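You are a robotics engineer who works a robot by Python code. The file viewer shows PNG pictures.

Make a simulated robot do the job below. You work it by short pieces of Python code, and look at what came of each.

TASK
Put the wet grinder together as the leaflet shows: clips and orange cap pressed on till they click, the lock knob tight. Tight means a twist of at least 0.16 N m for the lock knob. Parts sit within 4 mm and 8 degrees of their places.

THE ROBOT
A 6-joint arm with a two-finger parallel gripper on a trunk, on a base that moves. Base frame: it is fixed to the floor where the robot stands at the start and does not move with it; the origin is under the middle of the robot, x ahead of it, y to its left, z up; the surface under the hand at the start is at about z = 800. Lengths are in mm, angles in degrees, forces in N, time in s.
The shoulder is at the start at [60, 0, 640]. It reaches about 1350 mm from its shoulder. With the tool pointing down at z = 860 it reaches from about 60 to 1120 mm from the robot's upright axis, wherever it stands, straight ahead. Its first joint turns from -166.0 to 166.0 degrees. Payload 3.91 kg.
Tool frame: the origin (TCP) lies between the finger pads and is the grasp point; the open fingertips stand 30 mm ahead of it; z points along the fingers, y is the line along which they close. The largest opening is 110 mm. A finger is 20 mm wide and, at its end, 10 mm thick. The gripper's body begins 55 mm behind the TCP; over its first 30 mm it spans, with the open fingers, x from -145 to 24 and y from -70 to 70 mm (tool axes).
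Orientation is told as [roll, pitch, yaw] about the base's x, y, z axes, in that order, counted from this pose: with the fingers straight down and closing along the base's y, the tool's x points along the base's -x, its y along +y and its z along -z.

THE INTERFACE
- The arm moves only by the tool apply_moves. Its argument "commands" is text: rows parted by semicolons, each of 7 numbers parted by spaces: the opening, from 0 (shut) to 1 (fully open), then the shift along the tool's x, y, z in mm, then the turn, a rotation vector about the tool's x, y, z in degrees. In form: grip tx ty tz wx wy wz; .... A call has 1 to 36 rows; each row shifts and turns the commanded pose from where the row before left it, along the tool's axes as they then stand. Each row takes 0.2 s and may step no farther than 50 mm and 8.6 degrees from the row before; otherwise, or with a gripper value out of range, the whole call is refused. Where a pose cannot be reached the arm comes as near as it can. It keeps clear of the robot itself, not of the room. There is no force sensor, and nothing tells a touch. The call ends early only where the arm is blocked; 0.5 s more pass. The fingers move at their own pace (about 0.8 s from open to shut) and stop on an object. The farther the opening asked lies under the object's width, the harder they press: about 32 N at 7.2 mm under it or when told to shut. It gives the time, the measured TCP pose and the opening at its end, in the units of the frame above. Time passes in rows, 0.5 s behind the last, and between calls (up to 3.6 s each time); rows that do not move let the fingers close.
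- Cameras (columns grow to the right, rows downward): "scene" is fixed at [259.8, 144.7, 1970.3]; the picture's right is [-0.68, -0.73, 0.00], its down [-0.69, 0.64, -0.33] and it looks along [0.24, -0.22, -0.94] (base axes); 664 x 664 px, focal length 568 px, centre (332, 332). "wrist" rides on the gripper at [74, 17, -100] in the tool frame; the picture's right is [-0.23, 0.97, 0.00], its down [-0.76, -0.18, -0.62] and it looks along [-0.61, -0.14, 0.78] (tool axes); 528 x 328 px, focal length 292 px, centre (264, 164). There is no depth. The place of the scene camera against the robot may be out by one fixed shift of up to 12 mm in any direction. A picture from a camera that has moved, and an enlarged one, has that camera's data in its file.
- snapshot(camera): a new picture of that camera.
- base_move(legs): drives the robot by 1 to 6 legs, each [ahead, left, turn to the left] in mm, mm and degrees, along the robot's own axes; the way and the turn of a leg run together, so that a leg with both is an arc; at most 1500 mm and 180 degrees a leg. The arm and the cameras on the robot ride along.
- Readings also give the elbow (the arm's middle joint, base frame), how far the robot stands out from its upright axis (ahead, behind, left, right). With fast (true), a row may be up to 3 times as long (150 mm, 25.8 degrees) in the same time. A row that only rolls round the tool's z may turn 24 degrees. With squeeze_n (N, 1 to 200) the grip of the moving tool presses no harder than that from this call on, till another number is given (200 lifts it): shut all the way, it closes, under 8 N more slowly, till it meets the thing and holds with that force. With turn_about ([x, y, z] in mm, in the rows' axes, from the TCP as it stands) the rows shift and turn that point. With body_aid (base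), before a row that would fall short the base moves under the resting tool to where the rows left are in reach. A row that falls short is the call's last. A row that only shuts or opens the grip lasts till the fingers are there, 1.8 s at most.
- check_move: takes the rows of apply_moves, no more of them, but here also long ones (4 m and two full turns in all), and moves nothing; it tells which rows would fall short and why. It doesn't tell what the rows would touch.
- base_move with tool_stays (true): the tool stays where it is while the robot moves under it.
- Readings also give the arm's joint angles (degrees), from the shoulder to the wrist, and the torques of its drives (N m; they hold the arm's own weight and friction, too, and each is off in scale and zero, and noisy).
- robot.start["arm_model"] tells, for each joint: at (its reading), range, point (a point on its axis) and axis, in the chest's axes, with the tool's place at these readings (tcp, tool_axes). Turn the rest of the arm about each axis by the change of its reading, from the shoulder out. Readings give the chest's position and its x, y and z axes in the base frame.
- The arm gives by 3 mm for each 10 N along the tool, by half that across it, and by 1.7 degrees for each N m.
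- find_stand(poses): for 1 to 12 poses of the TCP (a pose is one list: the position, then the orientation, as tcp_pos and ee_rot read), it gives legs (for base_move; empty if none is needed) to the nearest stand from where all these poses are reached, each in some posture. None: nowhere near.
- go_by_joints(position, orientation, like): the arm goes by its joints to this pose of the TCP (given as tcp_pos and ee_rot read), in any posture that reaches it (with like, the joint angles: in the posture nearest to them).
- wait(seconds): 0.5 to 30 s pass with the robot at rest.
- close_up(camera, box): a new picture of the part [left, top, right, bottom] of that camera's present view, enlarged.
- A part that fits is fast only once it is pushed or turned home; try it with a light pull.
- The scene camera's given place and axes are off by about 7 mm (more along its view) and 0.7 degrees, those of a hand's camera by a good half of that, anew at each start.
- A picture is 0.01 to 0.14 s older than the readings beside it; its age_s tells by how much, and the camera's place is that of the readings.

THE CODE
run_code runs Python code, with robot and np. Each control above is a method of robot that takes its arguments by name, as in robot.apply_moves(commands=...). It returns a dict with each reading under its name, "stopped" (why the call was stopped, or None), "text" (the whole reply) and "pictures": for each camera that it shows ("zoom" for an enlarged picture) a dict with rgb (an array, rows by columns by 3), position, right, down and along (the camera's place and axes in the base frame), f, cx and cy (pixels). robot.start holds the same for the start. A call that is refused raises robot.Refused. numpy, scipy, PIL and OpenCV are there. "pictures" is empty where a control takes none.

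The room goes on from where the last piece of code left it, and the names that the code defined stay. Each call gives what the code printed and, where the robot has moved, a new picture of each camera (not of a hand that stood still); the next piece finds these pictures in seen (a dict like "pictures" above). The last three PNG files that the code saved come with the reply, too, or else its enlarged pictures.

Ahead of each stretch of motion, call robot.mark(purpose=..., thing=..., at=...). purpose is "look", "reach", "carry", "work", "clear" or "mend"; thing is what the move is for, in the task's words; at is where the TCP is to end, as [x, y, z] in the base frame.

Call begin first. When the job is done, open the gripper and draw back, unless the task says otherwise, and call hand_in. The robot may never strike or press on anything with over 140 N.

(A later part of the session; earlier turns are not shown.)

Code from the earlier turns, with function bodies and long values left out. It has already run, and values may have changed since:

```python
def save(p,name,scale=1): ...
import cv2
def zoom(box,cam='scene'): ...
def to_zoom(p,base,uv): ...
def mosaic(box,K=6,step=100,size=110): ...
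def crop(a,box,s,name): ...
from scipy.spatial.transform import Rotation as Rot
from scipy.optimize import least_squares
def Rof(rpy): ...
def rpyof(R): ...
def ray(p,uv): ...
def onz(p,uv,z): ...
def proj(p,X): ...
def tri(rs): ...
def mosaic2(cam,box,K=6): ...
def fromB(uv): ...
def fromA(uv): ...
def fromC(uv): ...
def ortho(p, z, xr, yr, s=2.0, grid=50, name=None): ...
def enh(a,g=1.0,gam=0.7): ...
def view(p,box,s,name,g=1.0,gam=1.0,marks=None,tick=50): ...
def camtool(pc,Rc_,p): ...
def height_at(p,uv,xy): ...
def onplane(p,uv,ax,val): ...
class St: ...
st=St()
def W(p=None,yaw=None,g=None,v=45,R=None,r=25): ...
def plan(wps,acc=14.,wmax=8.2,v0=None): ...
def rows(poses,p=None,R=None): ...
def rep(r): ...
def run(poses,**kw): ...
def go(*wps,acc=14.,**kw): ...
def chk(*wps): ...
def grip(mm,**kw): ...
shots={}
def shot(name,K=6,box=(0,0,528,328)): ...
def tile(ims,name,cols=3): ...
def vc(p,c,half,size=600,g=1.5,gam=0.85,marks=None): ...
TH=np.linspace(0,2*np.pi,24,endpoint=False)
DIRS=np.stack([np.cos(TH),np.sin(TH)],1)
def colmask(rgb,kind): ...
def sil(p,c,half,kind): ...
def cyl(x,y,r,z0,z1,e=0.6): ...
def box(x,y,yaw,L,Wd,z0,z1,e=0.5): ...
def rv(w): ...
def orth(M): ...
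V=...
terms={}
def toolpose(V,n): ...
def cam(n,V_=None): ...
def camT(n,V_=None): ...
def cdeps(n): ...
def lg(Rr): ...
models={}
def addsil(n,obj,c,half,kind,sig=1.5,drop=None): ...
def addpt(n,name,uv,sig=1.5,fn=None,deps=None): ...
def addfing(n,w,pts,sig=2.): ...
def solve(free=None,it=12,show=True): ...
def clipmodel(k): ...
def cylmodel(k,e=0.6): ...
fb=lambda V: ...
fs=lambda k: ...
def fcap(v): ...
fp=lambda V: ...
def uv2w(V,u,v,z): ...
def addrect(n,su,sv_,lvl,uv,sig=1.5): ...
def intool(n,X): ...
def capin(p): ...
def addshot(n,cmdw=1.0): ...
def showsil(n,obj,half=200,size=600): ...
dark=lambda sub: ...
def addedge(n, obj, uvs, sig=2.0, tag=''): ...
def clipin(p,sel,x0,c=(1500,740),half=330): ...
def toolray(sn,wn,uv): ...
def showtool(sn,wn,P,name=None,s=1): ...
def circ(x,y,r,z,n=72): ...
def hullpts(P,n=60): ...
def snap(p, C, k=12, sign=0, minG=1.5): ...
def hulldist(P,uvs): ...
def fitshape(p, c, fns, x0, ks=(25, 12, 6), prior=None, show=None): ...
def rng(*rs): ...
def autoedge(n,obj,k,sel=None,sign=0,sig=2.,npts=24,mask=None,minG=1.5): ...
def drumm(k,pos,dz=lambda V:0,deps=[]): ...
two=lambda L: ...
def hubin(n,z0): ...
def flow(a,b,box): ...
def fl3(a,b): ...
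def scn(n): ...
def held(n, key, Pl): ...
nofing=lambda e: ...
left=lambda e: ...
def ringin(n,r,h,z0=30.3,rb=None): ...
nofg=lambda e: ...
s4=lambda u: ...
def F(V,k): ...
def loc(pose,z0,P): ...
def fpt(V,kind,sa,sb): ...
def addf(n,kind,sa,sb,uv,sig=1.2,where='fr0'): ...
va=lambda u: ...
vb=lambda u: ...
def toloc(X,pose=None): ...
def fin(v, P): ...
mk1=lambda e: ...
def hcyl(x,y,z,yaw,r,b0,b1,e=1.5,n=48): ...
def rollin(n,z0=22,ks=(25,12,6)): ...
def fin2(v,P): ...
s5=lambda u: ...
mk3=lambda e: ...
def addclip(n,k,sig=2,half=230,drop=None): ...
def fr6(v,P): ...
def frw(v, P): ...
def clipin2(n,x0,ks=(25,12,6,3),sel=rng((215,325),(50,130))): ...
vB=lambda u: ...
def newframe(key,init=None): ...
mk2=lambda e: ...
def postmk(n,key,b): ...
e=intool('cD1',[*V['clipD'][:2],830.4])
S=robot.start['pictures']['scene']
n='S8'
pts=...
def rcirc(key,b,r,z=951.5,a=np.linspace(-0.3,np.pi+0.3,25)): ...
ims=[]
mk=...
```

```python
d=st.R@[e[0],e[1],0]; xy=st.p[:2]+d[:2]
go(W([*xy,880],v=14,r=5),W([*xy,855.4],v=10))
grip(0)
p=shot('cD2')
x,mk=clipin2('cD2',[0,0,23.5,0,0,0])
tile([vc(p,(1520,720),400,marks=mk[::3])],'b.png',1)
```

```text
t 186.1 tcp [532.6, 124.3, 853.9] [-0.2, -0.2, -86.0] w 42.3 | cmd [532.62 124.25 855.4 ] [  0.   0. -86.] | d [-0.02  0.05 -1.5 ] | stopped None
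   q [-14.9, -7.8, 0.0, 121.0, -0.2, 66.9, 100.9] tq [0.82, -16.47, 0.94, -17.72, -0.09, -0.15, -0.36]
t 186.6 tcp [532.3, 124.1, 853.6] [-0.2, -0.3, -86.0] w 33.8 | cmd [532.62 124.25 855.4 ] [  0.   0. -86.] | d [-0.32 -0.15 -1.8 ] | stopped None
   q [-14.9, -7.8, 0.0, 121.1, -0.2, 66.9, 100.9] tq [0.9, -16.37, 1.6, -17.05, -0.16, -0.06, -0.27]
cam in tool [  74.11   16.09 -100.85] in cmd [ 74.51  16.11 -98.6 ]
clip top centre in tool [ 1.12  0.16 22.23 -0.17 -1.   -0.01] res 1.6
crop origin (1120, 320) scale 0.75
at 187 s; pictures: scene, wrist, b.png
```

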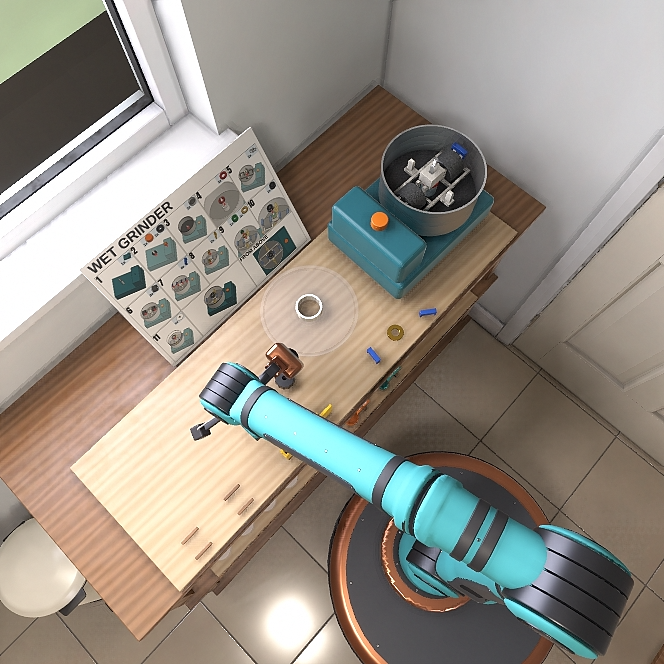

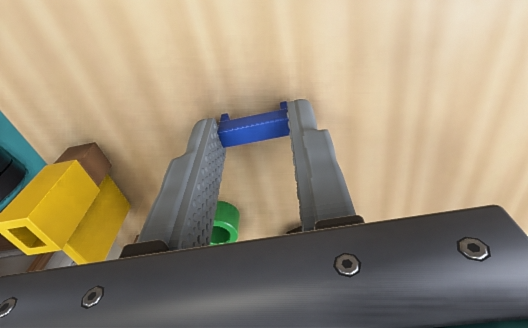

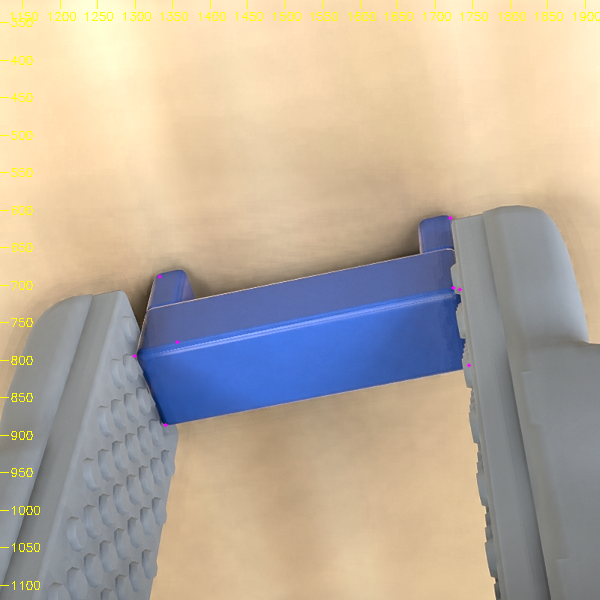

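```python
def clipin3(n,x0,zs=0.6,sel=rng((215,325),(50,130))):
    cd=V['clipdim']
    sv,ok,cc=sil(shots[n],proj(camT(n),[x0[0],0,x0[2]+5]),330,'blue')
    full=lambda v:fin2(v,box(0,0,0,cd[0],cd[1],-cd[2],0,0.5))
    s=sel(np.degrees(TH)+0.01)
    r=least_squares(lambda v:np.r_[((proj(camT(n),full(v))@DIRS.T).max(0)-sv)[s]/1.5,(v[3:]-np.array(x0[3:]))/[0.5,1,1.5],v[1]/0.5,(v[2]-x0[2])/zs],x0,loss='soft_l1')
    print('clip top centre in tool',r.x,'res',np.abs(r.fun).max().round(1)); return r.x,proj(camT(n),full(r.x))
xc,mk=clipin3('cD2',[0,0,23.3,0,0,0],0.2)
print(clipin3('cC4',[0,0,22.3,0,0,0],0.2)[0])
fy=V['fr3'][2]; yaw=fy-90
tgt=loc(V['fr3'],0,[0,-29.6,0])[:2]; Rg=Rof([0,0,yaw]); xy=tgt-(Rg@[xc[0],0,0])[:2]; print(tgt,xy)
robot.mark(purpose='carry',thing='blue clip',at=[float(xy[0]),float(xy[1]),1006.8])
p0=st.p.copy()
go(W([p0[0],p0[1],930],r=40),W([575,-170,1092],yaw=yaw,r=90),W([xy[0],xy[1],1092],r=14),W([xy[0],xy[1],1034],v=20))
p=shot('cD3')
addshot('cD3',0.4)
mk=np.concatenate([postmk('cD3','fr3',-30),proj(cam('cD3'),loc(V['fr3'],V['fr3'][3],[fpt(V,'bt',sa,sb) for sa in(-1,1) for sb in(-1,1)]))])
view(p,(0,0,3168,1968),0.5,'a.png',1.3,0.85,marks=mk,tick=200)
```

```text
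clip top centre in tool [ 0.36 -0.01 23.24 -0.15  0.2  -0.13] res 1.4
clip top centre in tool [-0.38 -0.11 22.15 -0.04  2.68 -0.58] res 2.7
[-0.38 -0.11 22.15 -0.04  2.68 -0.58]
[ 632.97 -500.87] [ 632.98 -501.23]
t 192.2 tcp [634.3, -500.7, 1033.8] [0.0, 0.0, -88.1] w 33.8 | cmd [ 632.98 -501.23 1034.  ] [  0.     0.   -88.14] | d [ 1.32  0.53 -0.2 ] | stopped None
   q [41.2, 16.1, 0.0, 73.9, -0.1, 89.7, 46.9] tq [0.5, -41.99, 1.37, -17.77, -0.12, -0.12, -0.33]
cam in tool [  74.09   16.67 -101.3 ] in cmd [  74.58   17.95 -101.1 ]
at 192 s; pictures: scene, wrist, a.png
```

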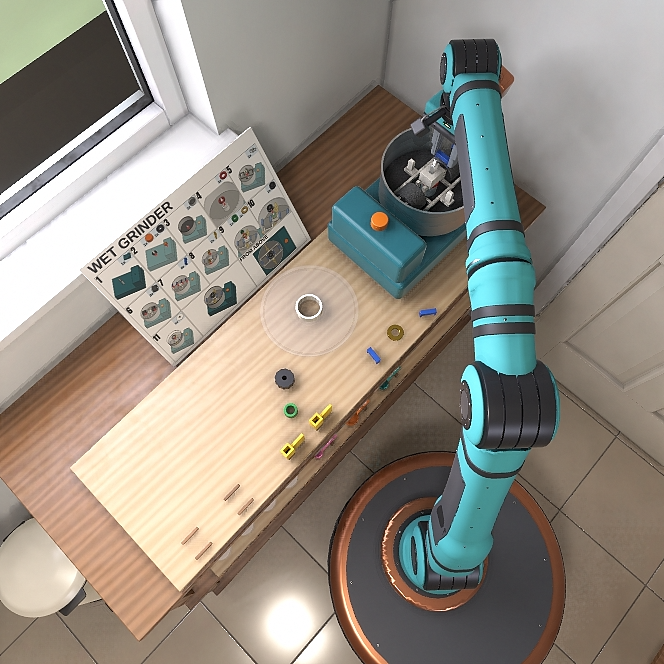

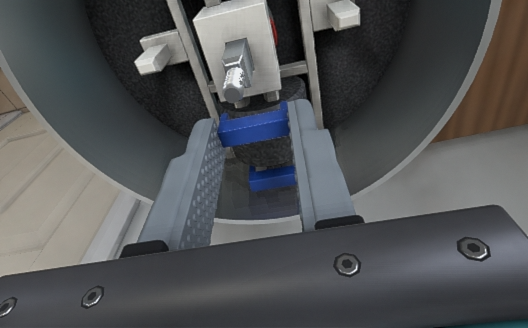

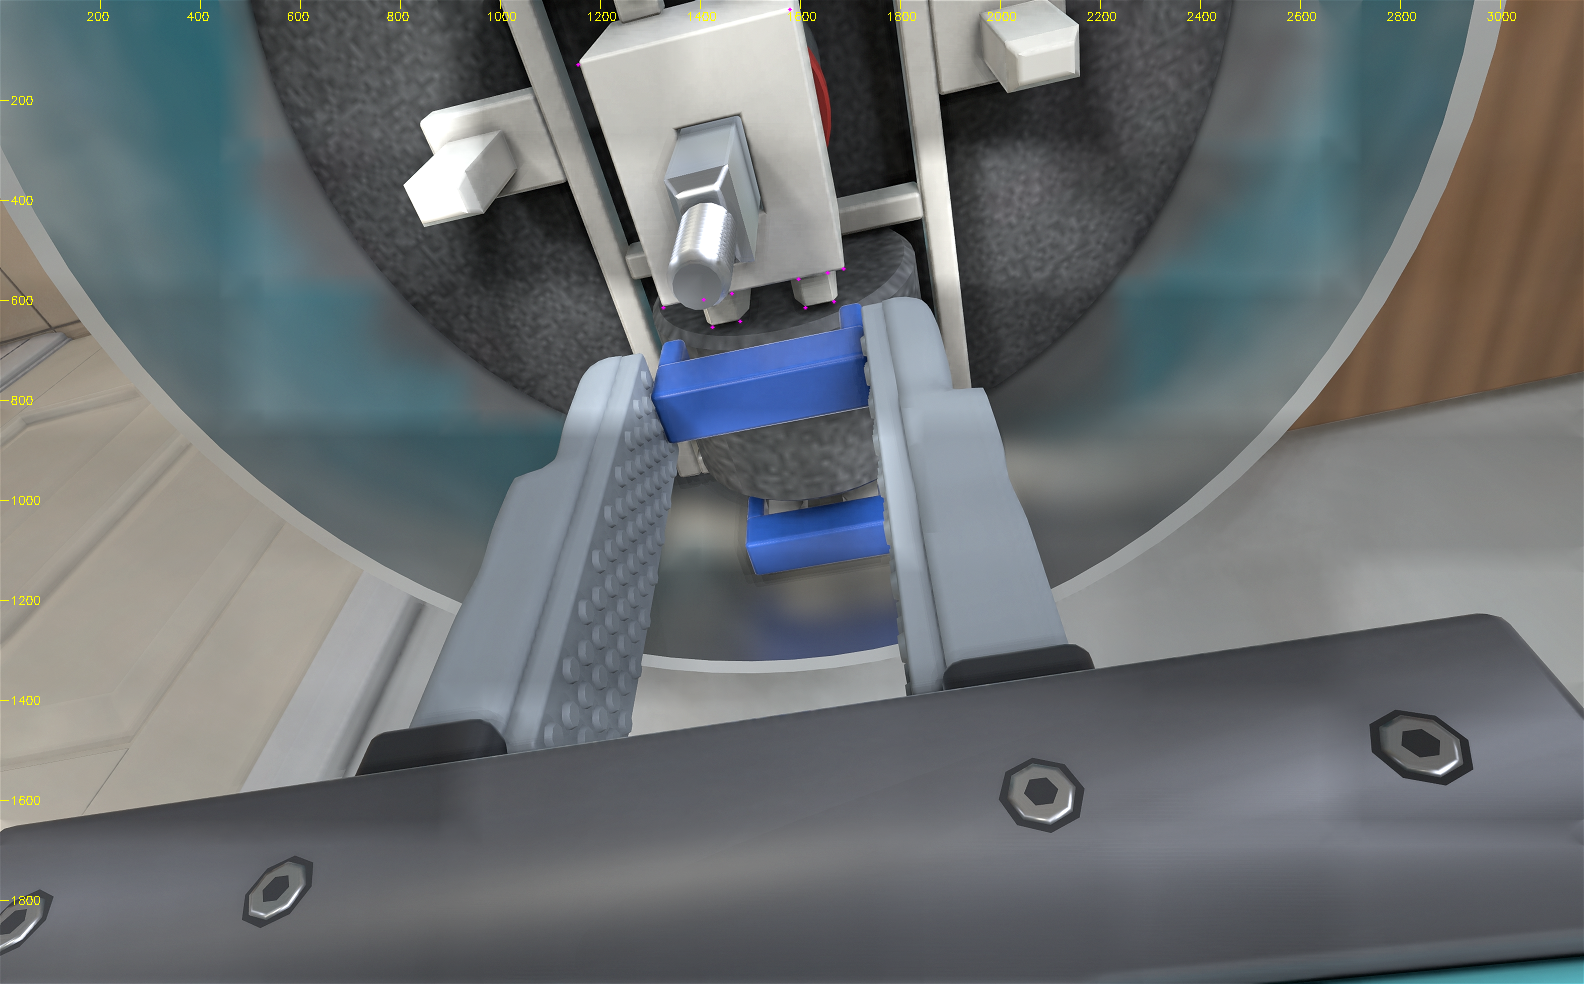

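```python
n='cD3';p=shots[n]
tile([vc(p,(1170,130),60,400),vc(p,(1570,60),60,400),vc(p,(1680,550),60,400),vc(p,(1335,610),60,400),vc(p,(1450,620),60,400),vc(p,(1630,585),60,400),vc(p,(1405,570),80,400),vc(p,(915,360),120,400,g=1.0,gam=1.3),vc(p,(2065,90),120,400,g=1.0,gam=1.3)],'a.png',3)
```

```text
crop origin (1110, 70) scale 3.3333333333333335
crop origin (1510, 0) scale 3.3333333333333335
crop origin (1620, 490) scale 3.3333333333333335
crop origin (1275, 550) scale 3.3333333333333335
crop origin (1390, 560) scale 3.3333333333333335
crop origin (1570, 525) scale 3.3333333333333335
crop origin (1325, 490) scale 2.5
crop origin (795, 240) scale 1.6666666666666667
crop origin (1945, -30) scale 1.6666666666666667
at 192 s; pictures: a.png
```

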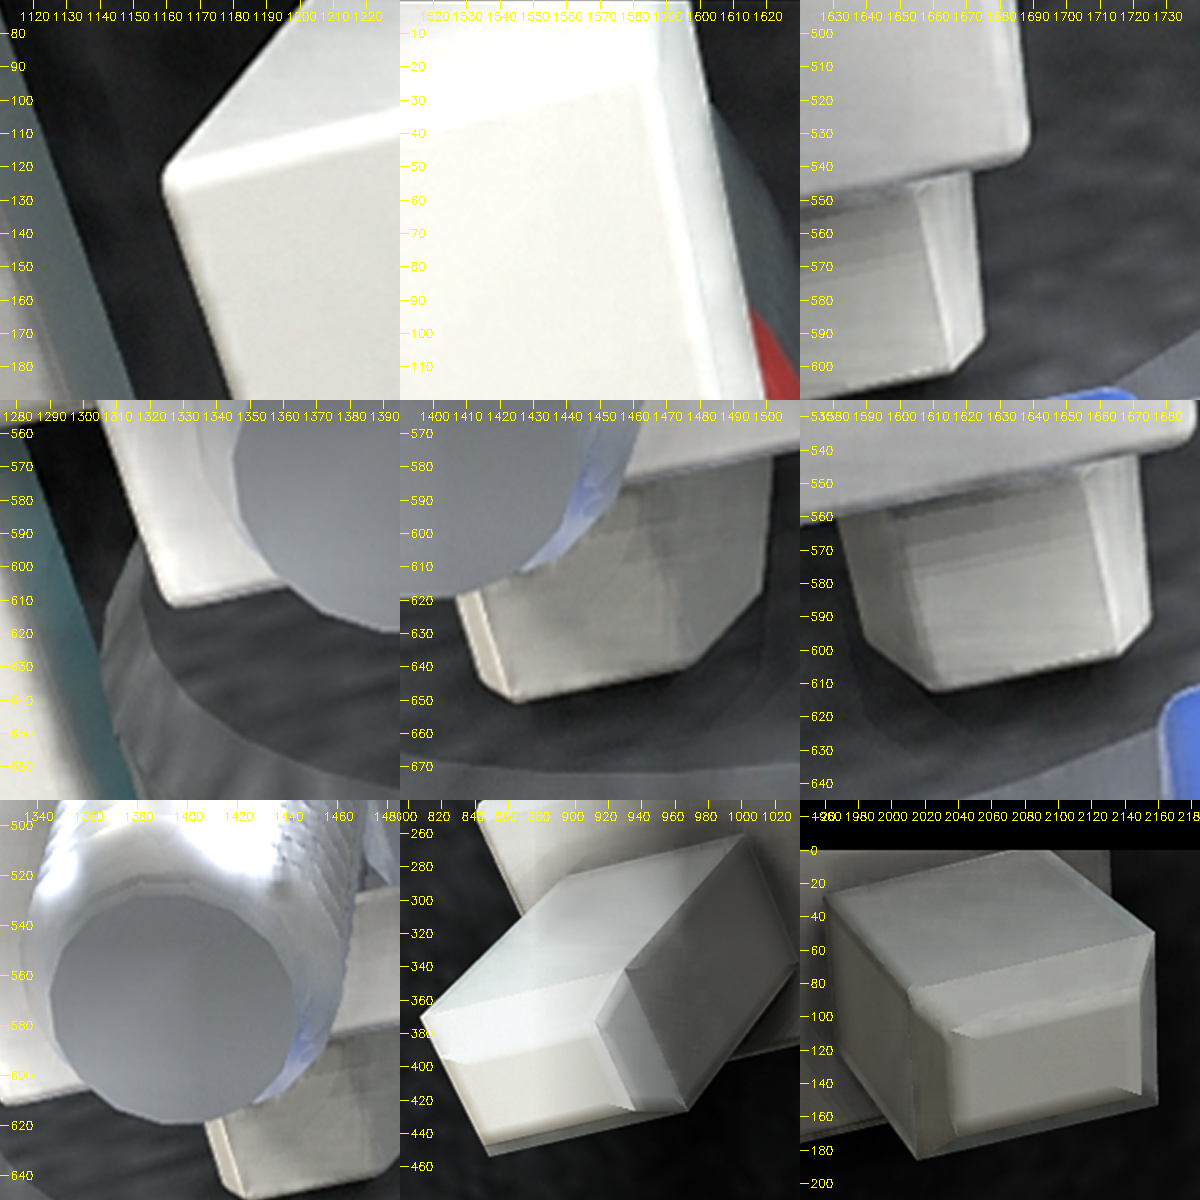

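```python
n='cD3'
for (sa,sb),uv in {(-1,1):(1159,126),(1,1):(1588,20),(1,-1):(1690,537),(-1,-1):(1325,613)}.items(): addf(n,'bt',sa,sb,uv,2,'fr3')
addpt(n,'sht',(1394,574),2,fs(4),['shaft'])
V['peg']=np.array([54.1,6.,4.,33.,0.])
def addpeg(n,key,s,sa,sb,uv,sig=2):
    addpt(n,'peg%d%d%d'%(s,sa,sb),uv,sig,lambda V:loc(V[key],V[key][3],np.array([s*V['peg'][0]+sa*V['peg'][1],V['peg'][4]+sb*V['peg'][2],V['peg'][3]])),[key,'peg'])
for k,uv in {(-1,-1,1):(807,371),(-1,1,1):(930,341),(-1,1,-1):(967,426),(-1,-1,-1):(849,453),(1,-1,1):(2010,82),(1,1,1):(2158,49),(1,1,-1):(2160,153),(1,-1,-1):(2016,185)}.items(): addpeg(n,'fr3',*k,uv)
for (sa,sb),uv in {(-1,1):(343,369),(1,1):(273,313),(-1,-1):(420.5,299)}.items(): addf('S8','bt',sa,sb,uv,2,'fr3')
addf('S8','rl',-1,-1,(574,302),1.5,'fr3'); addf('S8','rl',1,-1,(410,172.5),1.5,'fr3')
def rimmask(e): return (e[:,1]<1150)|((e[:,0]>1320)&(e[:,0]<1770)&(e[:,1]<1400))
def rim(n,mask=rimmask):
    o=[]
    for k in(14,6):
        o=[autoedge(n,'dsro',k,None,0,2.,mask=mask),autoedge(n,'dsri',k,None,0,2.,mask=mask)]
        solve(free=['T_'+n],show=False)
    return np.concatenate(o)
solve(free=['T_cD3','fr3','peg'])
E=rim(n)
solve(free=['T_cD3','fr3','peg'])
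mk=np.concatenate([postmk('cD3','fr3',-30),E])
view(p,(0,0,3168,1500),0.5,'a.png',1.3,0.85,marks=mk,tick=200)
xc,_=clipin3('cD3',[0.3,0,23.3,0,0,0],0.2)
print(intool(n,loc(V['fr3'],V['fr3'][3],np.array([0,-30,F(V,'zp')]))))
for uv in [(1424,650),(1477,639),(1608,612),(1666,601)]:
    X=onz(cam(n),uv,V['fr3'][3]+F(V,'zp')); print(intool(n,X))
```

```text
fr3 [ 632.18 -471.37    1.47  936.54] +- [0.14 0.18 0.11 0.31]
T_cD3 [ 0.   -0.08  0.05 -0.07  0.04  0.05] +- [0.13 0.18 0.36 0.1  0.1  0.1 ]
peg [53.98  5.97  3.99 32.86  0.27] +- [0.34 0.07 0.06 0.95 0.27]
large: {}
fr3 [ 632.22 -471.3     1.46  936.58] +- [0.1  0.14 0.11 0.28]
T_cD3 [ 0.04 -0.02  0.17 -0.04  0.02  0.05] +- [0.11 0.12 0.07 0.07 0.05 0.1 ]
peg [54.07  5.98  4.   32.68  0.24] +- [0.28 0.07 0.06 0.8  0.23]
large: {}
clip top centre in tool [ 0.31  0.02 23.22 -0.09  1.14 -0.11] res 1.5
[-0.01 -0.02 60.13]
[ -2.58 -12.09  60.14]
[-2.6  -6.74 60.13]
[-2.67  6.28 60.13]
[-2.8  11.94 60.13]
at 192 s; pictures: a.png
```

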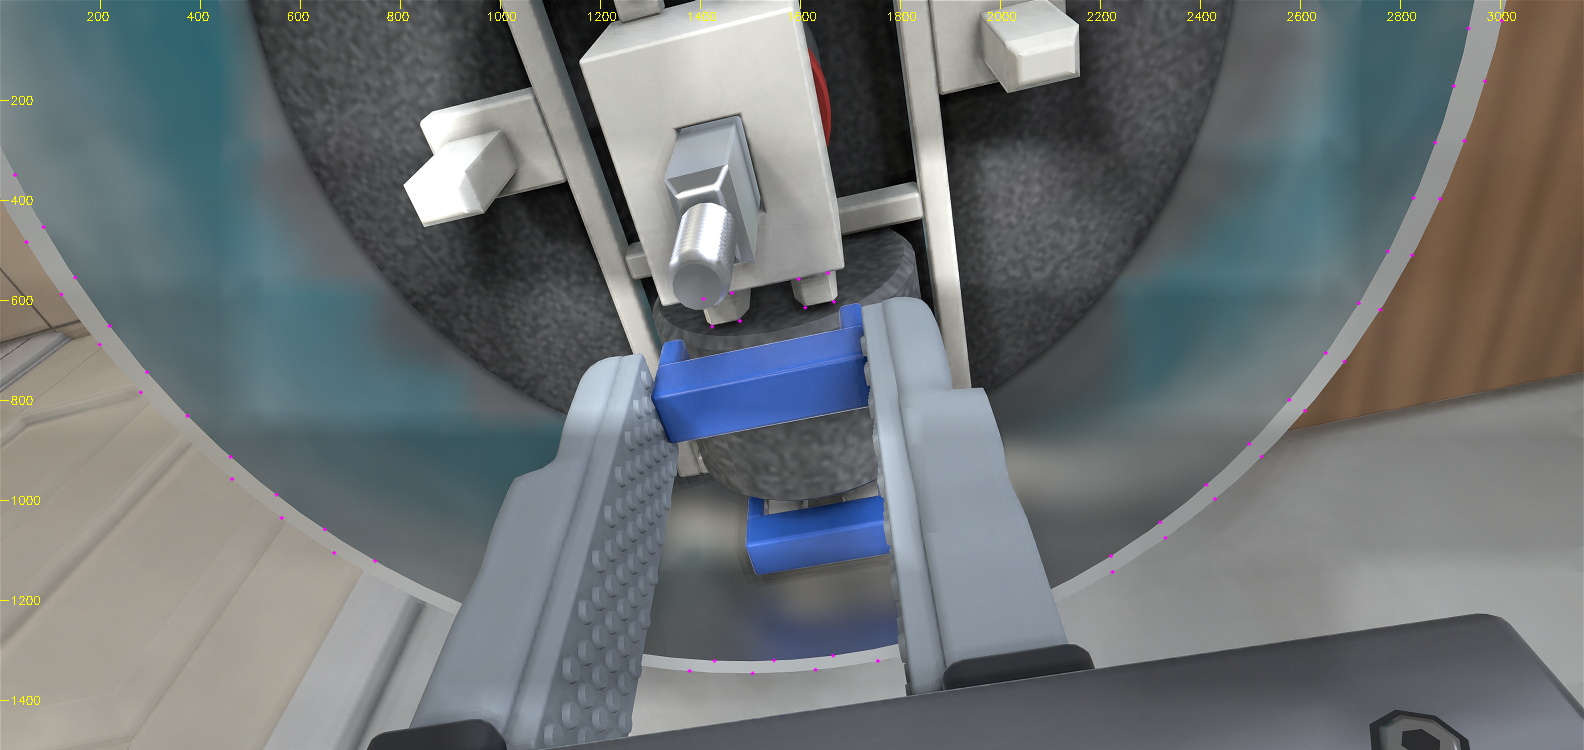

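```python
zseat=st.p[2]-(60.13-23.25-9.5); print(zseat)
go(W([*xy,zseat+11],yaw=-88.5,v=8,r=2),W([*xy,zseat-1.5],v=3.5))
p=shot('cD4')
view(p,(600,0,2400,1200),0.7,'a.png',1.3,0.85,tick=100)
```

```text
1006.62
t 193.6 tcp [633.3, -499.4, 1006.8] [-0.1, -0.4, -88.2] w 33.8 | cmd [ 632.98 -501.23 1005.12] [  0.    0.  -88.5] | d [0.32 1.83 1.68] | stopped None
   q [41.1, 15.9, 0.0, 77.0, -0.2, 86.8, 47.0] tq [-0.89, -37.82, 0.5, -16.15, 0.48, 0.2, -0.29]
cam in tool [  72.09   17.12 -100.84] in cmd [  74.7    17.28 -101.98]
at 194 s; pictures: scene, wrist, a.png
```

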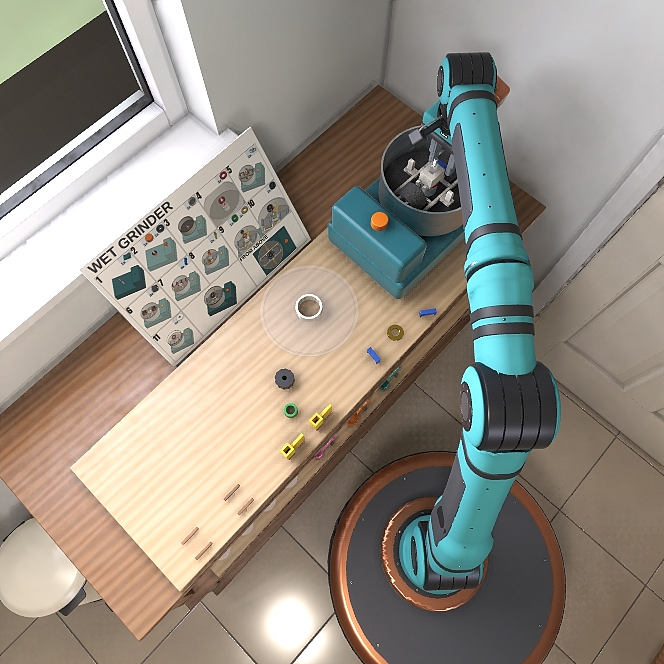

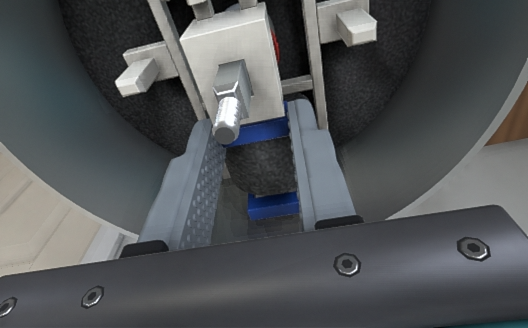

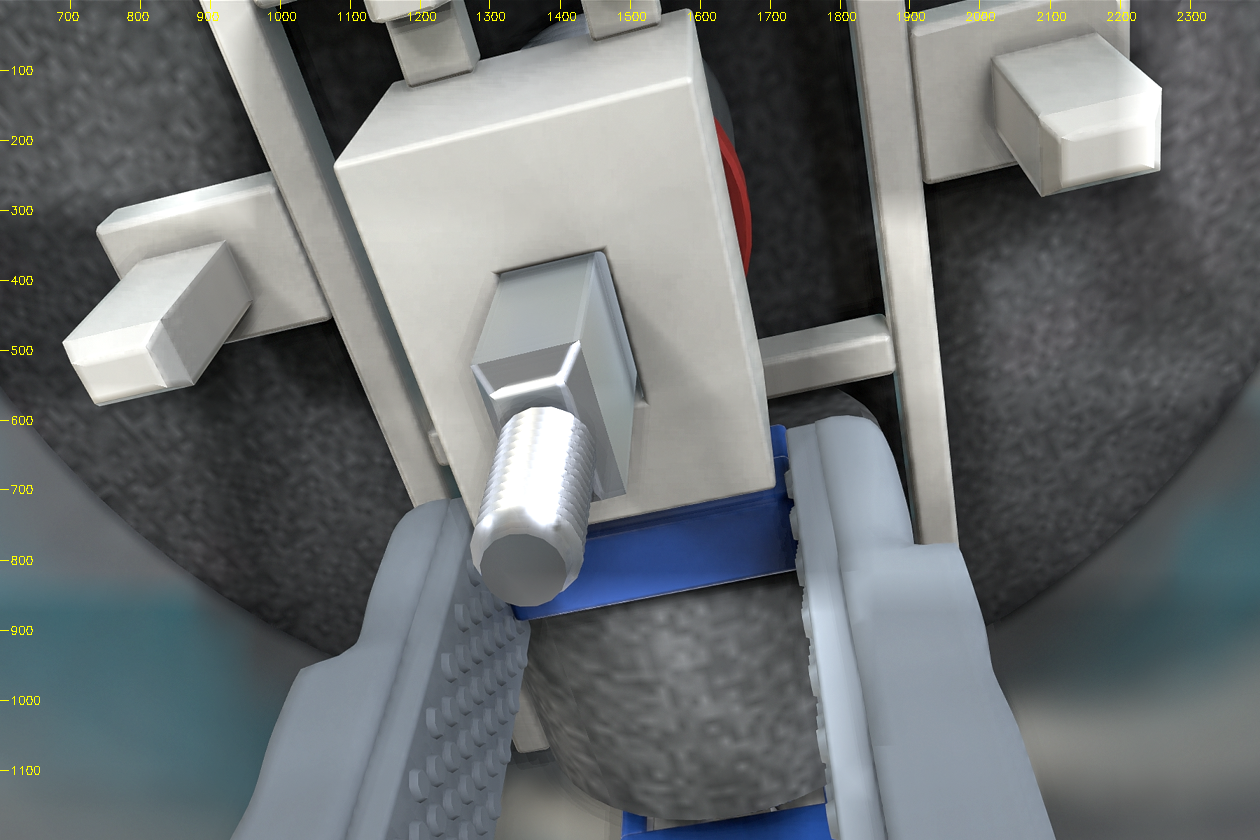

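```python
n='cD4'; addshot(n,0.1)
def p7(L): return np.array(L,float)/0.7+[600,0]
newframe('fr4','fr3')
for (sa,sb),uv in {(-1,1):(335,164),(1,1):(692,76),(1,-1):(776,488)}.items(): addf(n,'bt',sa,sb,p7(uv),2.5,'fr4')
addpt(n,'sht',p7((524,569)),2,fs(4),['shaft'])
for k,uv in {(-1,-1,1):(63,343),(-1,1,1):(163,318),(-1,1,-1):(193,386),(-1,-1,-1):(96,405),(1,-1,1):(1041,114),(1,1,1):(1161,88),(1,1,-1):(1160,170),(1,-1,-1):(1043,196)}.items(): addpeg(n,'fr4',*k,p7(uv))
solve(free=['T_cD4','fr4'])
E=rim(n,lambda e:(e[:,1]<1250)&((e[:,0]<800)|(e[:,0]>2300)))
solve(free=['T_cD4','fr4'])
print('posts in tool',intool(n,loc(V['fr4'],V['fr4'][3],np.array([0,-30,F(V,'zp')]))))
cd=V['clipdim']
mk=proj(camT(n),fin2(xc,np.array([[sx*cd[1]/2,sy*cd[0]/2,0] for sx in(-1,1) for sy in(-1,1)]))) if False else proj(camT(n),np.array([[xc[0]+sx*4.75,sy*17.2,xc[2]] for sx in(-1,1) for sy in(-1,1)]))
tile([vc(shots['cD3'],(1520,760),300,marks=mk),vc(shots[n],(1520,760),300,marks=mk)],'b.png',2)
```

```text
T_cD4 [-0.23 -0.28  2.18 -0.29  0.02  0.38] +- [0.14 0.21 0.33 0.11 0.09 0.13]
fr4 [ 632.14 -471.84    1.49  936.56] +- [0.16 0.22 0.14 0.32]
large: {'pt_peg-111_cD4': 1.5, 'pt_peg-1-1-1_cD4': 1.7, 'pt_peg1-11_cD4': 1.3}
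T_cD4 [-0.14 -0.11  2.27 -0.17 -0.01  0.38] +- [0.1  0.12 0.07 0.08 0.04 0.13]
fr4 [ 632.25 -471.6     1.49  936.69] +- [0.07 0.14 0.14 0.15]
large: {'pt_peg-111_cD4': 1.5, 'pt_peg-1-1-1_cD4': 1.7, 'pt_peg1-11_cD4': 1.4}
posts in tool [-0.17  0.17 33.25]
crop origin (1220, 460) scale 1.0
crop origin (1220, 460) scale 1.0
at 194 s; pictures: b.png
```

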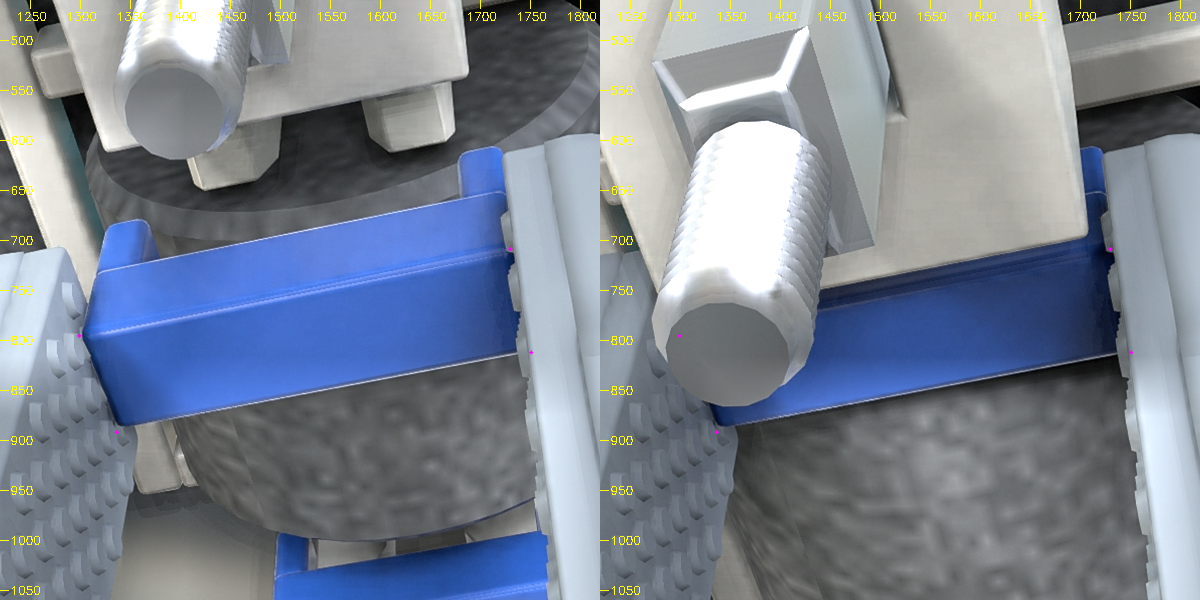

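```python
robot.mark(purpose='work',thing='blue clip',at=[float(xy[0]),float(xy[1]),float(zseat-1)])
go(W([*xy,zseat-10.0],v=2.2))
p=shot('cD5')
tile([vc(shots['cD4'],(1520,600),500),vc(p,(1520,600),500)],'b.png',2)
```

```text
t 194.8 tcp [633.1, -502.0, 1007.0] [0.1, -0.5, -88.1] w 34.0 | cmd [ 632.98 -501.23  996.62] [  0.    0.  -88.5] | d [ 0.12 -0.77 10.38] | stopped None
   q [41.1, 15.9, 0.0, 77.2, -0.3, 86.2, 47.1] tq [-2.48, -27.58, 1.74, -5.62, 0.81, 0.78, -0.28]
cam in tool [  74.91   17.1  -100.23] in cmd [  75.12   16.49 -109.98]
crop origin (1020, 100) scale 0.6
crop origin (1020, 100) scale 0.6
at 195 s; pictures: scene, wrist, b.png
```

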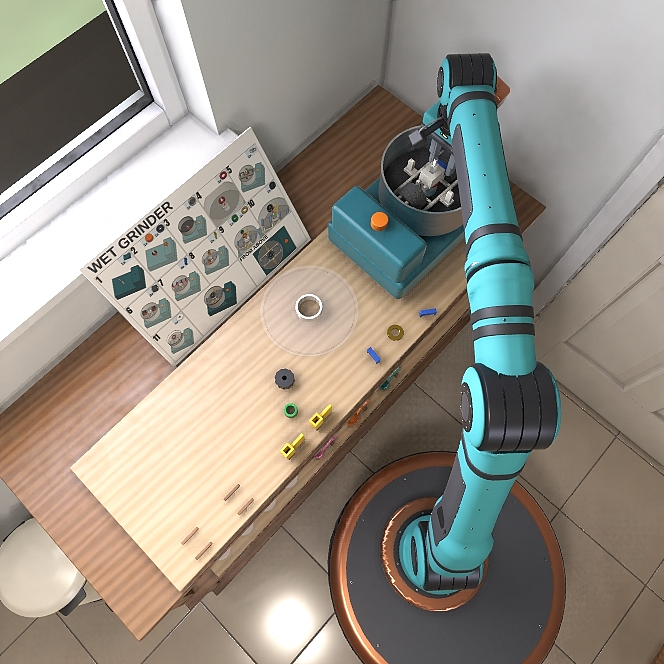

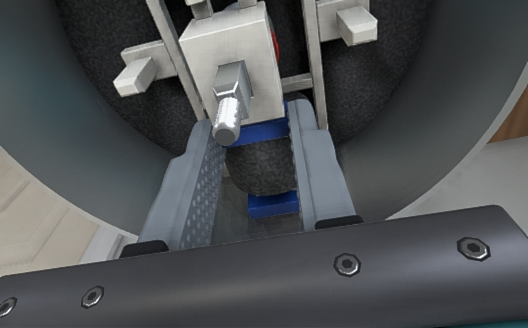

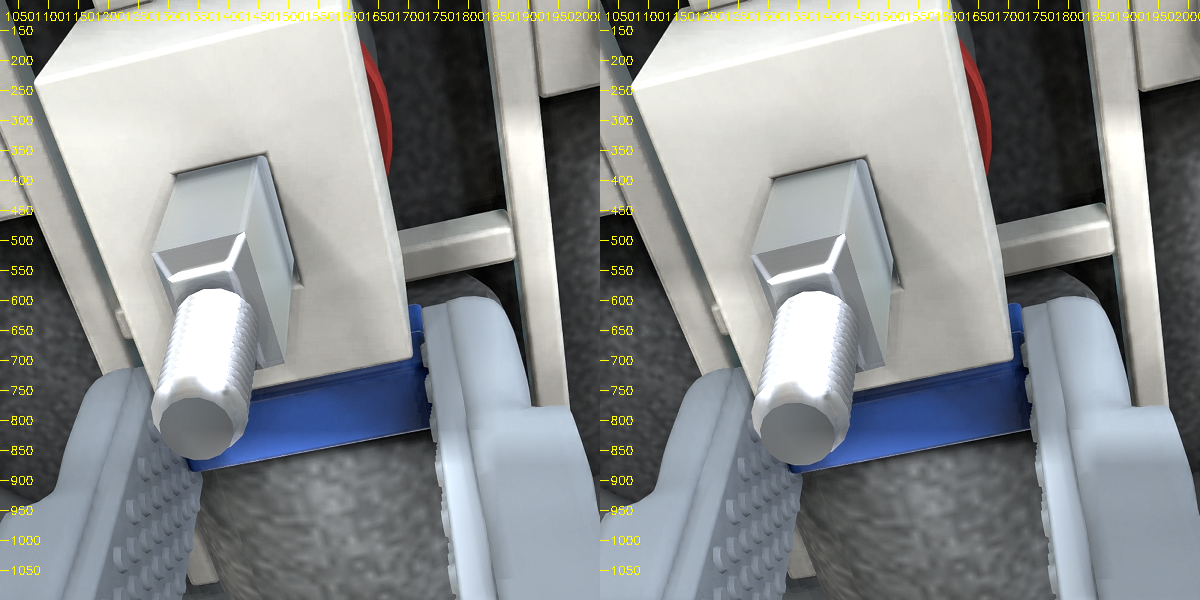

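```python
go(W([*xy,zseat+3.2],v=4.0))
p=shot('cD6')
tile([vc(shots['cD5'],(1520,600),500),vc(p,(1520,600),500)],'b.png',2)
```

```text
t 196.0 tcp [632.8, -500.7, 1009.2] [0.0, -0.7, -88.1] w 33.7 | cmd [ 632.98 -501.23 1009.82] [  0.    0.  -88.5] | d [-0.18  0.53 -0.62] | stopped None
   q [41.1, 15.7, 0.0, 77.0, -0.4, 86.6, 47.1] tq [-1.52, -43.15, 0.97, -19.41, 0.84, 0.83, -0.25]
cam in tool [ 73.16  17.08 -99.5 ] in cmd [ 75.02  16.39 -97.98]
crop origin (1020, 100) scale 0.6
crop origin (1020, 100) scale 0.6
at 196 s; pictures: scene, wrist, b.png
```

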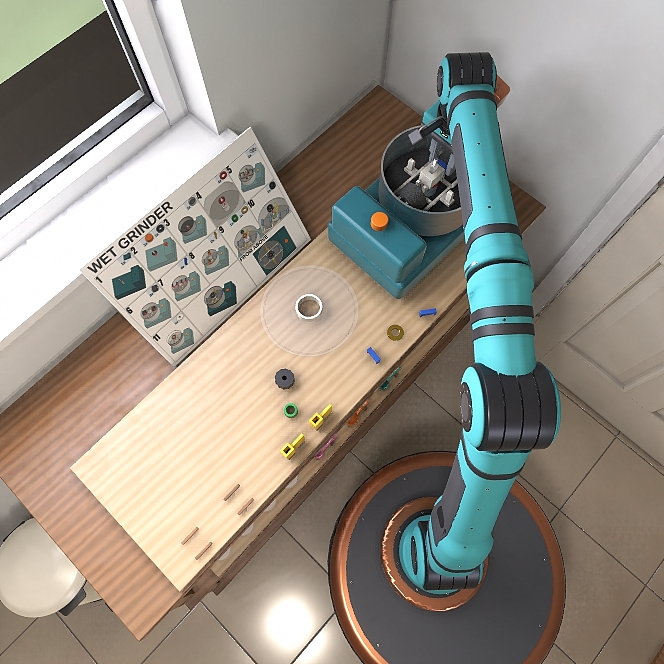

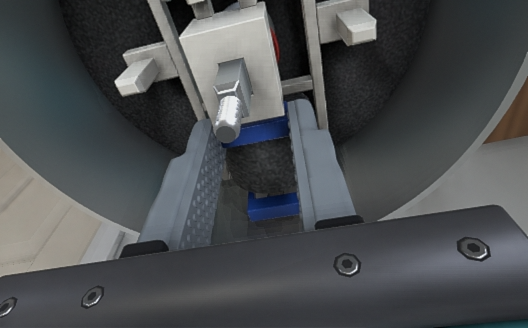

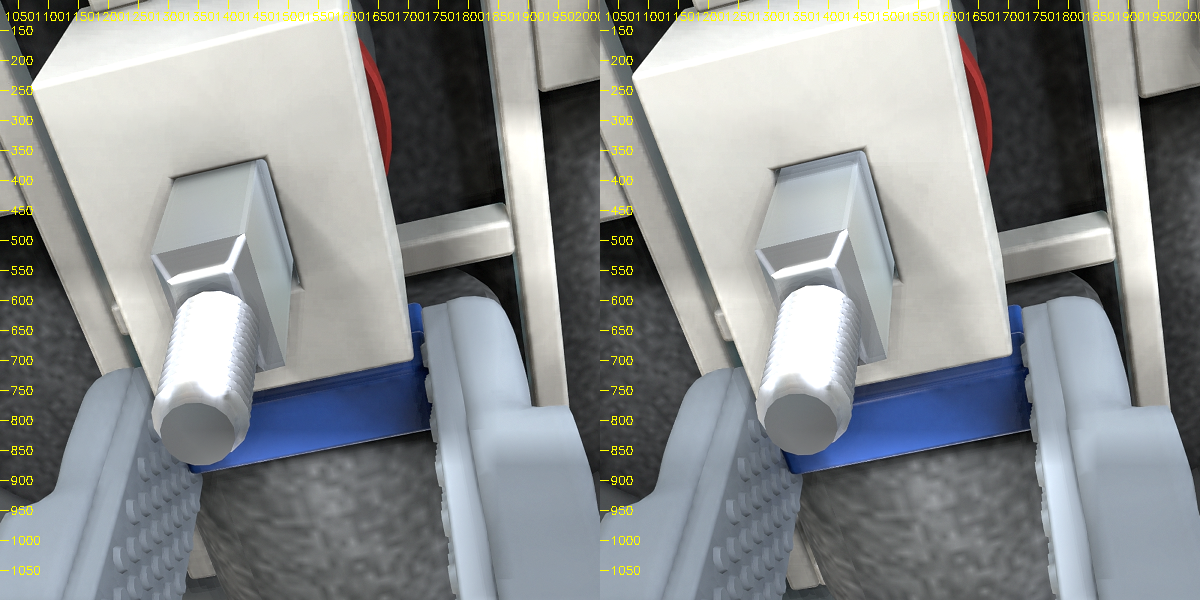

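```python
def track(n0,n1,uv,h=28,s=45):
    a=cv2.cvtColor(shots[n0]['rgb'],cv2.COLOR_RGB2GRAY).astype(np.float32); b=cv2.cvtColor(shots[n1]['rgb'],cv2.COLOR_RGB2GRAY).astype(np.float32)
    x,y=int(round(uv[0])),int(round(uv[1]))
    y0=max(0,y-h-s);x0=max(0,x-h-s)
    T=a[y-h:y+h+1,x-h:x+h+1]; I=b[y0:y+h+s+1,x0:x+h+s+1]
    m=cv2.matchTemplate(I,T,cv2.TM_CCOEFF_NORMED); _,sc,_,(i,j)=cv2.minMaxLoc(m)
    def sub(l,c,r): return 0.5*(l-r)/(l-2*c+r)
    dx=sub(m[j,i-1],m[j,i],m[j,i+1]) if 0<i<m.shape[1]-1 else 0; dy=sub(m[j-1,i],m[j,i],m[j+1,i]) if 0<j<m.shape[0]-1 else 0
    return np.array([x0+i+h+dx-x,y0+j+h+dy-y])+uv,sc
def framemove(n0,n1,key,P,ref):
    # P: frame-local points; returns how the local point ref moved in the tool frame from n0 to n1
    X=np.array([intool(n0,loc(V[key],V[key][3],np.array(q,float))) for q in P]); r0=intool(n0,loc(V[key],V[key][3],np.array(ref,float)))
    u0=proj(camT(n0),X); tr=[track(n0,n1,u) for u in u0]; u1=np.array([t[0] for t in tr])
    print('shifts',np.round(u1-u0,1).tolist(),'score',[round(t[1],2) for t in tr])
    f=lambda v:(proj(camT(n1),(X-r0)@Rot.from_rotvec(v[3:],degrees=True).as_matrix().T+r0+v[:3])-u1).ravel()
    r=least_squares(f,np.zeros(6),loss='soft_l1'); print('move of ref in tool',r.x,'rms',np.sqrt(np.mean(r.fun**2)).round(2)); return r.x
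zt=F(V,'zt');zp=F(V,'zp')
P=[(-15.8,19.7,zt),(15.8,19.7,zt),(15.8,-19.7,zt),(-60,4,32.7),(-60,-4,32.7),(60,4,32.7),(48,-4,32.7),(-64,10,7),(38.7,-10,7),(32.7,-32,6)]
for a,b in (('cD4','cD5'),('cD4','cD6')): framemove(a,b,'fr4',P,(0,-30,zp))
for n in('cD5','cD6'):
    addshot(n,0.05); rim(n,lambda e:(e[:,1]<1250)&((e[:,0]<800)|(e[:,0]>2300))); print(n,toolpose(V,n)[0],V['T_'+n])
print(toolpose(V,'cD4')[0])
```

```text
shifts [[-6.0, 6.5], [-0.2, 6.3], [1.0, 2.9], [-10.2, 1.3], [-8.9, 2.0], [3.7, -5.6], [2.2, -4.1], [-13.4, -6.4], [-1.2, -9.5], [-1.9, -9.2]] score [0.99, 1.0, 0.99, 1.0, 1.0, 0.99, 0.99, 0.99, 1.0, 1.0]
move of ref in tool [ 0.4   0.01 -0.41  0.15  1.27 -0.05] rms 0.46
shifts [[-3.2, -8.3], [-3.0, -10.1], [-0.7, -4.4], [-2.0, -0.8], [-2.4, -0.7], [-0.9, -4.5], [-1.0, -4.1], [-0.1, 2.8], [-0.8, 0.3], [0.1, 2.2]] score [0.99, 1.0, 0.98, 1.0, 0.99, 0.99, 0.99, 0.99, 1.0, 1.0]
move of ref in tool [ 0.29  0.   -0.41  0.09 -0.69 -0.1 ] rms 0.25
no edge cD5 dsri
no edge cD5 dsro
no edge cD5 dsri
cD5 [ 630.6  -501.5   998.18] [-2.38 -0.27  1.56 -0.51  0.03  0.43]
cD6 [ 632.94 -500.95 1008.73] [-0.05  0.27 -1.09 -0.59  0.03  0.34]
[ 632.84 -501.33 1007.39]
at 196 s; pictures: none, as the robot has not moved
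```

```python
for k in [k for k in terms if k.endswith('cD5') or k.endswith('cD6')]: del terms[k]
robot.mark(purpose='clear',thing='blue clip',at=[float(xy[0]),float(xy[1]),1080.])
go(W([*xy,zseat+0.3],v=3.0))
grip(41)
cA=V['clipA2']; print(cA)
robot.mark(purpose='reach',thing='blue clip',at=[float(cA[0]),float(cA[1]),854.])
go(W([*xy,1040],v=16,r=5),W([xy[0],xy[1],1085],r=18),W([480,-225,1085],yaw=-94,g=42,r=60),W([cA[0],cA[1],985],yaw=cA[2]-90,r=40),W([cA[0],cA[1],900]))
p=shot('cA1')
view(p,(0,0,3168,1968),0.4,'a.png',1.0,1.0,tick=200)
shots['S9']=mosaic2('scene',[375,120,495,240],6)
view(shots['S9'],(0,0,720,720),1.2,'b.png',1.2,0.9,tick=100)
addshot('cA1',0.5); addclip('cA1','clipA2')
solve(free=['T_cA1','clipA2'])
e=intool('cA1',[*V['clipA2'][:2],830.4]); print(e)
```

```text
t 196.5 tcp [632.2, -499.9, 1007.3] [0.1, -0.8, -88.1] w 33.7 | cmd [ 632.98 -501.23 1006.92] [  0.    0.  -88.5] | d [-0.78  1.33  0.38] | stopped None
   q [41.1, 15.7, 0.0, 77.2, -0.4, 86.3, 47.1] tq [-2.07, -41.32, 1.24, -16.48, 0.86, 1.09, -0.42]
t 197.2 tcp [633.5, -498.9, 1007.2] [-0.1, -0.2, -88.5] w 40.8 | cmd [ 632.98 -501.23 1006.92] [  0.    0.  -88.5] | d [0.52 2.33 0.28] | stopped None
   q [41.1, 15.8, 0.0, 77.1, -0.1, 86.7, 47.4] tq [0.99, -41.51, 1.48, -18.03, -0.17, -0.24, -0.33]
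[ 463.18 -152.1    -6.13]
t 202.0 tcp [462.5, -151.2, 899.5] [-0.2, 0.1, -96.0] w 40.8 | cmd [ 463.18 -152.1   900.  ] [  0.     0.   -96.13] | d [-0.68  0.9  -0.5 ] | stopped None
   q [20.7, -14.8, 0.0, 122.2, 0.1, 72.6, 75.2] tq [1.23, -10.38, 0.38, -18.32, 0.0, -0.11, -0.3]
cam in tool [  73.23   17.41 -100.43] in cmd [  73.92   16.83 -100.  ]
clipA2 [ 463.03 -152.34   -6.13] +- [0.19 0.26 0.41]
T_cA1 [-0.09  0.52 -0.98  0.09  0.08  0.07] +- [0.23 0.29 0.41 0.1  0.1  0.1 ]
large: {}
[-0.86  0.13 68.62]
at 202 s; pictures: scene, wrist, a.png, b.png
```

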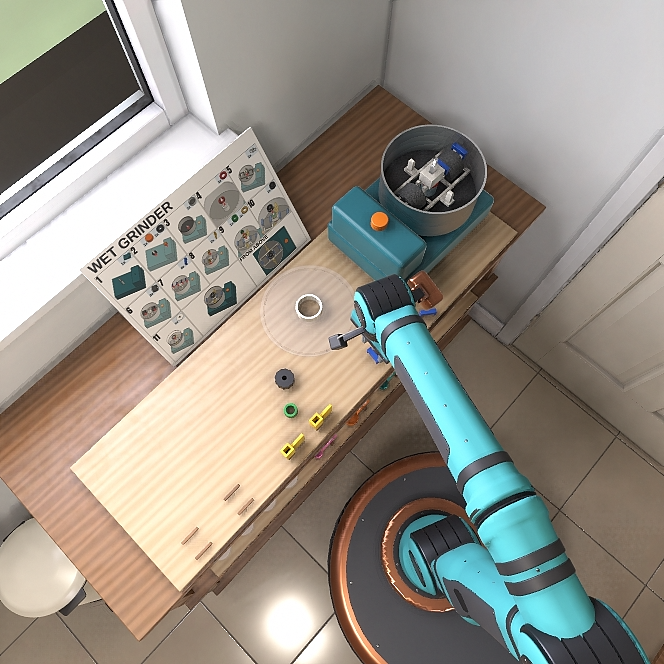

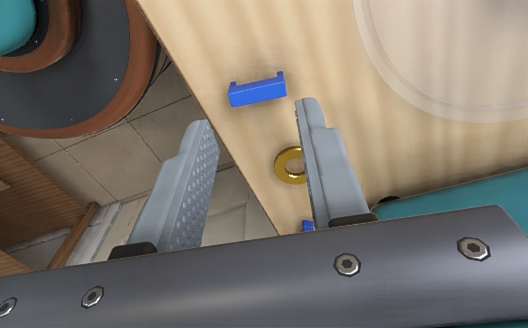

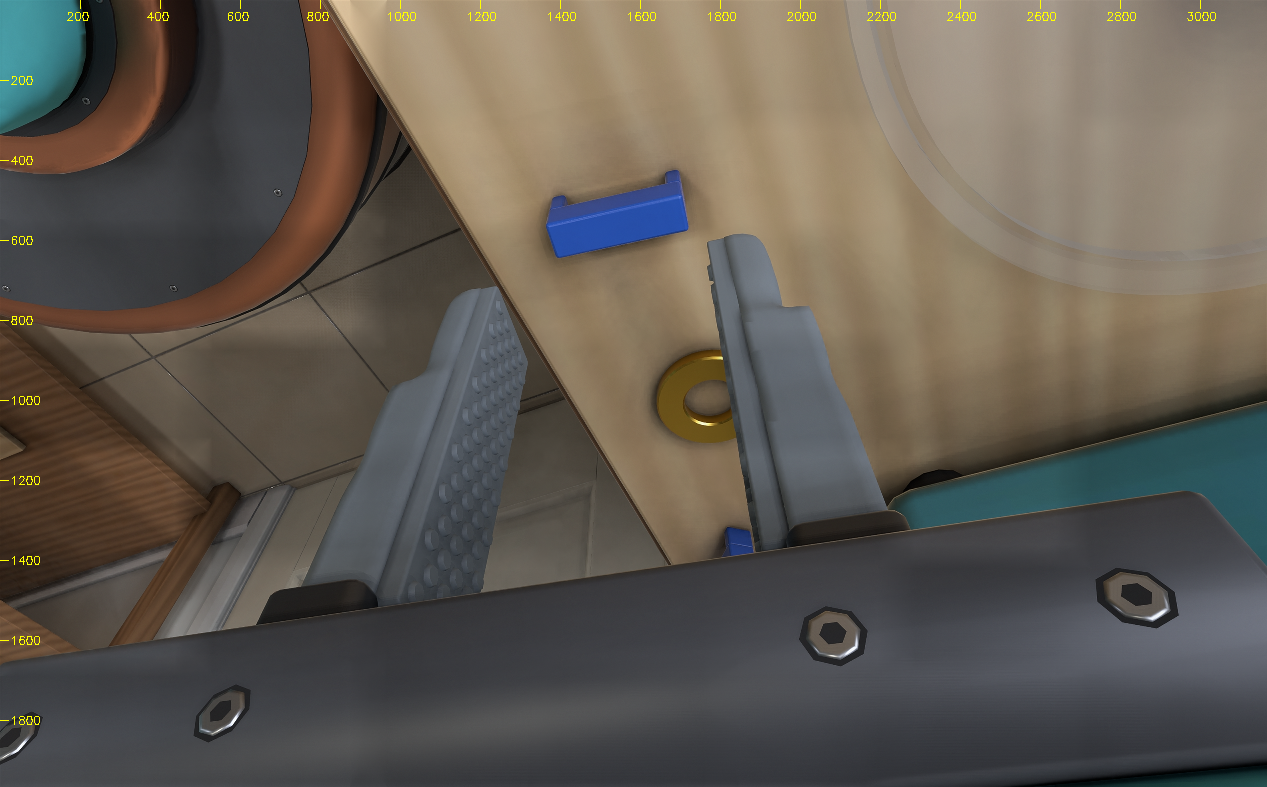

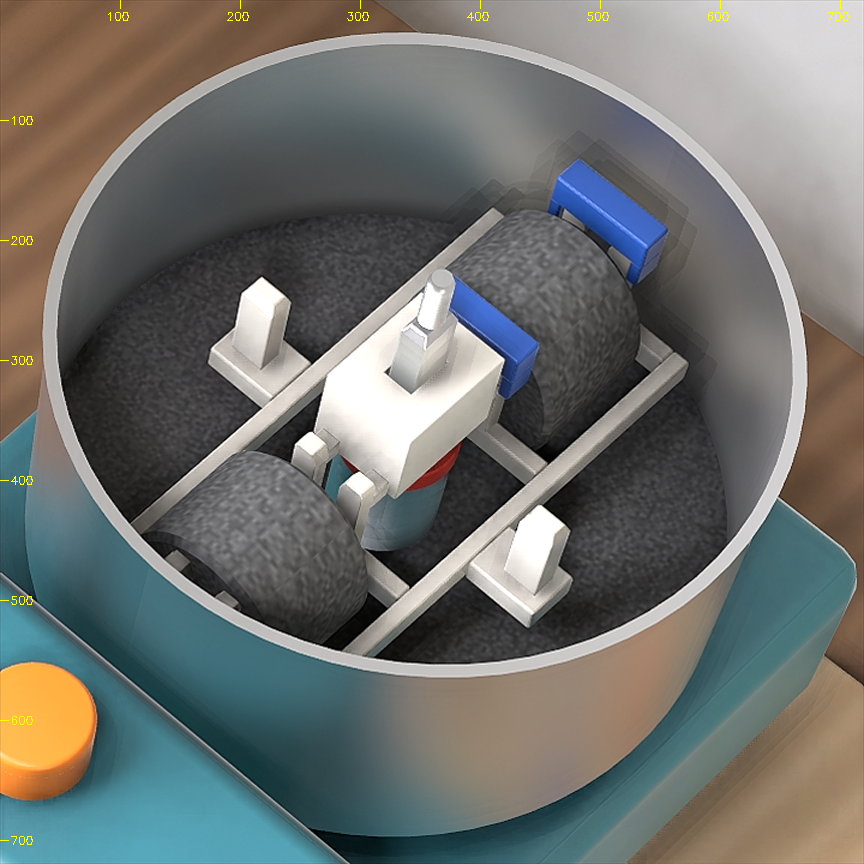

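```python
for a,b in (('cD3','cD4'),('cD4','cD5'),('cD4','cD6'),('cC4','cC5'),('cC5','cC7'),('cC5','cC8')):
    o=[]
    for uv,h in (((1722,612),9),((1722,655),9),((1560,848),16),((1700,820),14),((1830,600),20)):
        u=np.array(uv,float)+([0,12] if a[1]=='C' and uv[0]!=1830 else 0)
        q,sc=track(a,b,u,h,10); o.append((np.round(q-u,1).tolist(),round(sc,2)))
    print(a,b,o)
tile([vc(shots[n],(1715,680),90,450,g=2) for n in('cD4','cD5','cD6','cC5','cC7','cC8')],'a.png',3)
```

```text
cD3 cD4 [([-0.1, 0.2], 0.93), ([-0.4, 0.1], 0.97), ([-0.5, -0.1], 0.83), ([10.0, -2.0], 0.81), ([0.4, 0.1], 0.94)]
cD4 cD5 [([0.3, -0.1], 0.97), ([0.3, 0.8], 0.99), ([0.8, 1.9], 0.98), ([10.0, -0.1], 0.99), ([-0.2, 0.0], 1.0)]
cD4 cD6 [([-1.0, 0.6], 0.97), ([0.3, 2.0], 0.98), ([-9.3, 5.0], 0.97), ([-6.9, 4.0], 0.99), ([1.0, 0.1], 0.98)]
cC4 cC5 [([-1.9, 5.2], 0.95), ([-1.4, -0.2], 0.94), ([0.1, 0.0], 0.81), ([-10.0, 2.0], 0.98), ([-2.0, 0.1], 1.0)]
cC5 cC7 [([1.0, 10.0], 0.99), ([0.1, 0.1], 1.0), ([1.9, -0.0], 0.98), ([7.8, -1.1], 0.99), ([0.2, -0.1], 1.0)]
cC5 cC8 [([0.2, 0.3], 1.0), ([0.1, 0.1], 1.0), ([-8.2, 2.0], 0.93), ([2.9, -0.0], 1.0), ([-0.2, 0.0], 1.0)]
crop origin (1625, 590) scale 2.5
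crop origin (1625, 590) scale 2.5
crop origin (1625, 590) scale 2.5
crop origin (1625, 590) scale 2.5
crop origin (1625, 590) scale 2.5
crop origin (1625, 590) scale 2.5
at 202 s; pictures: a.png
```

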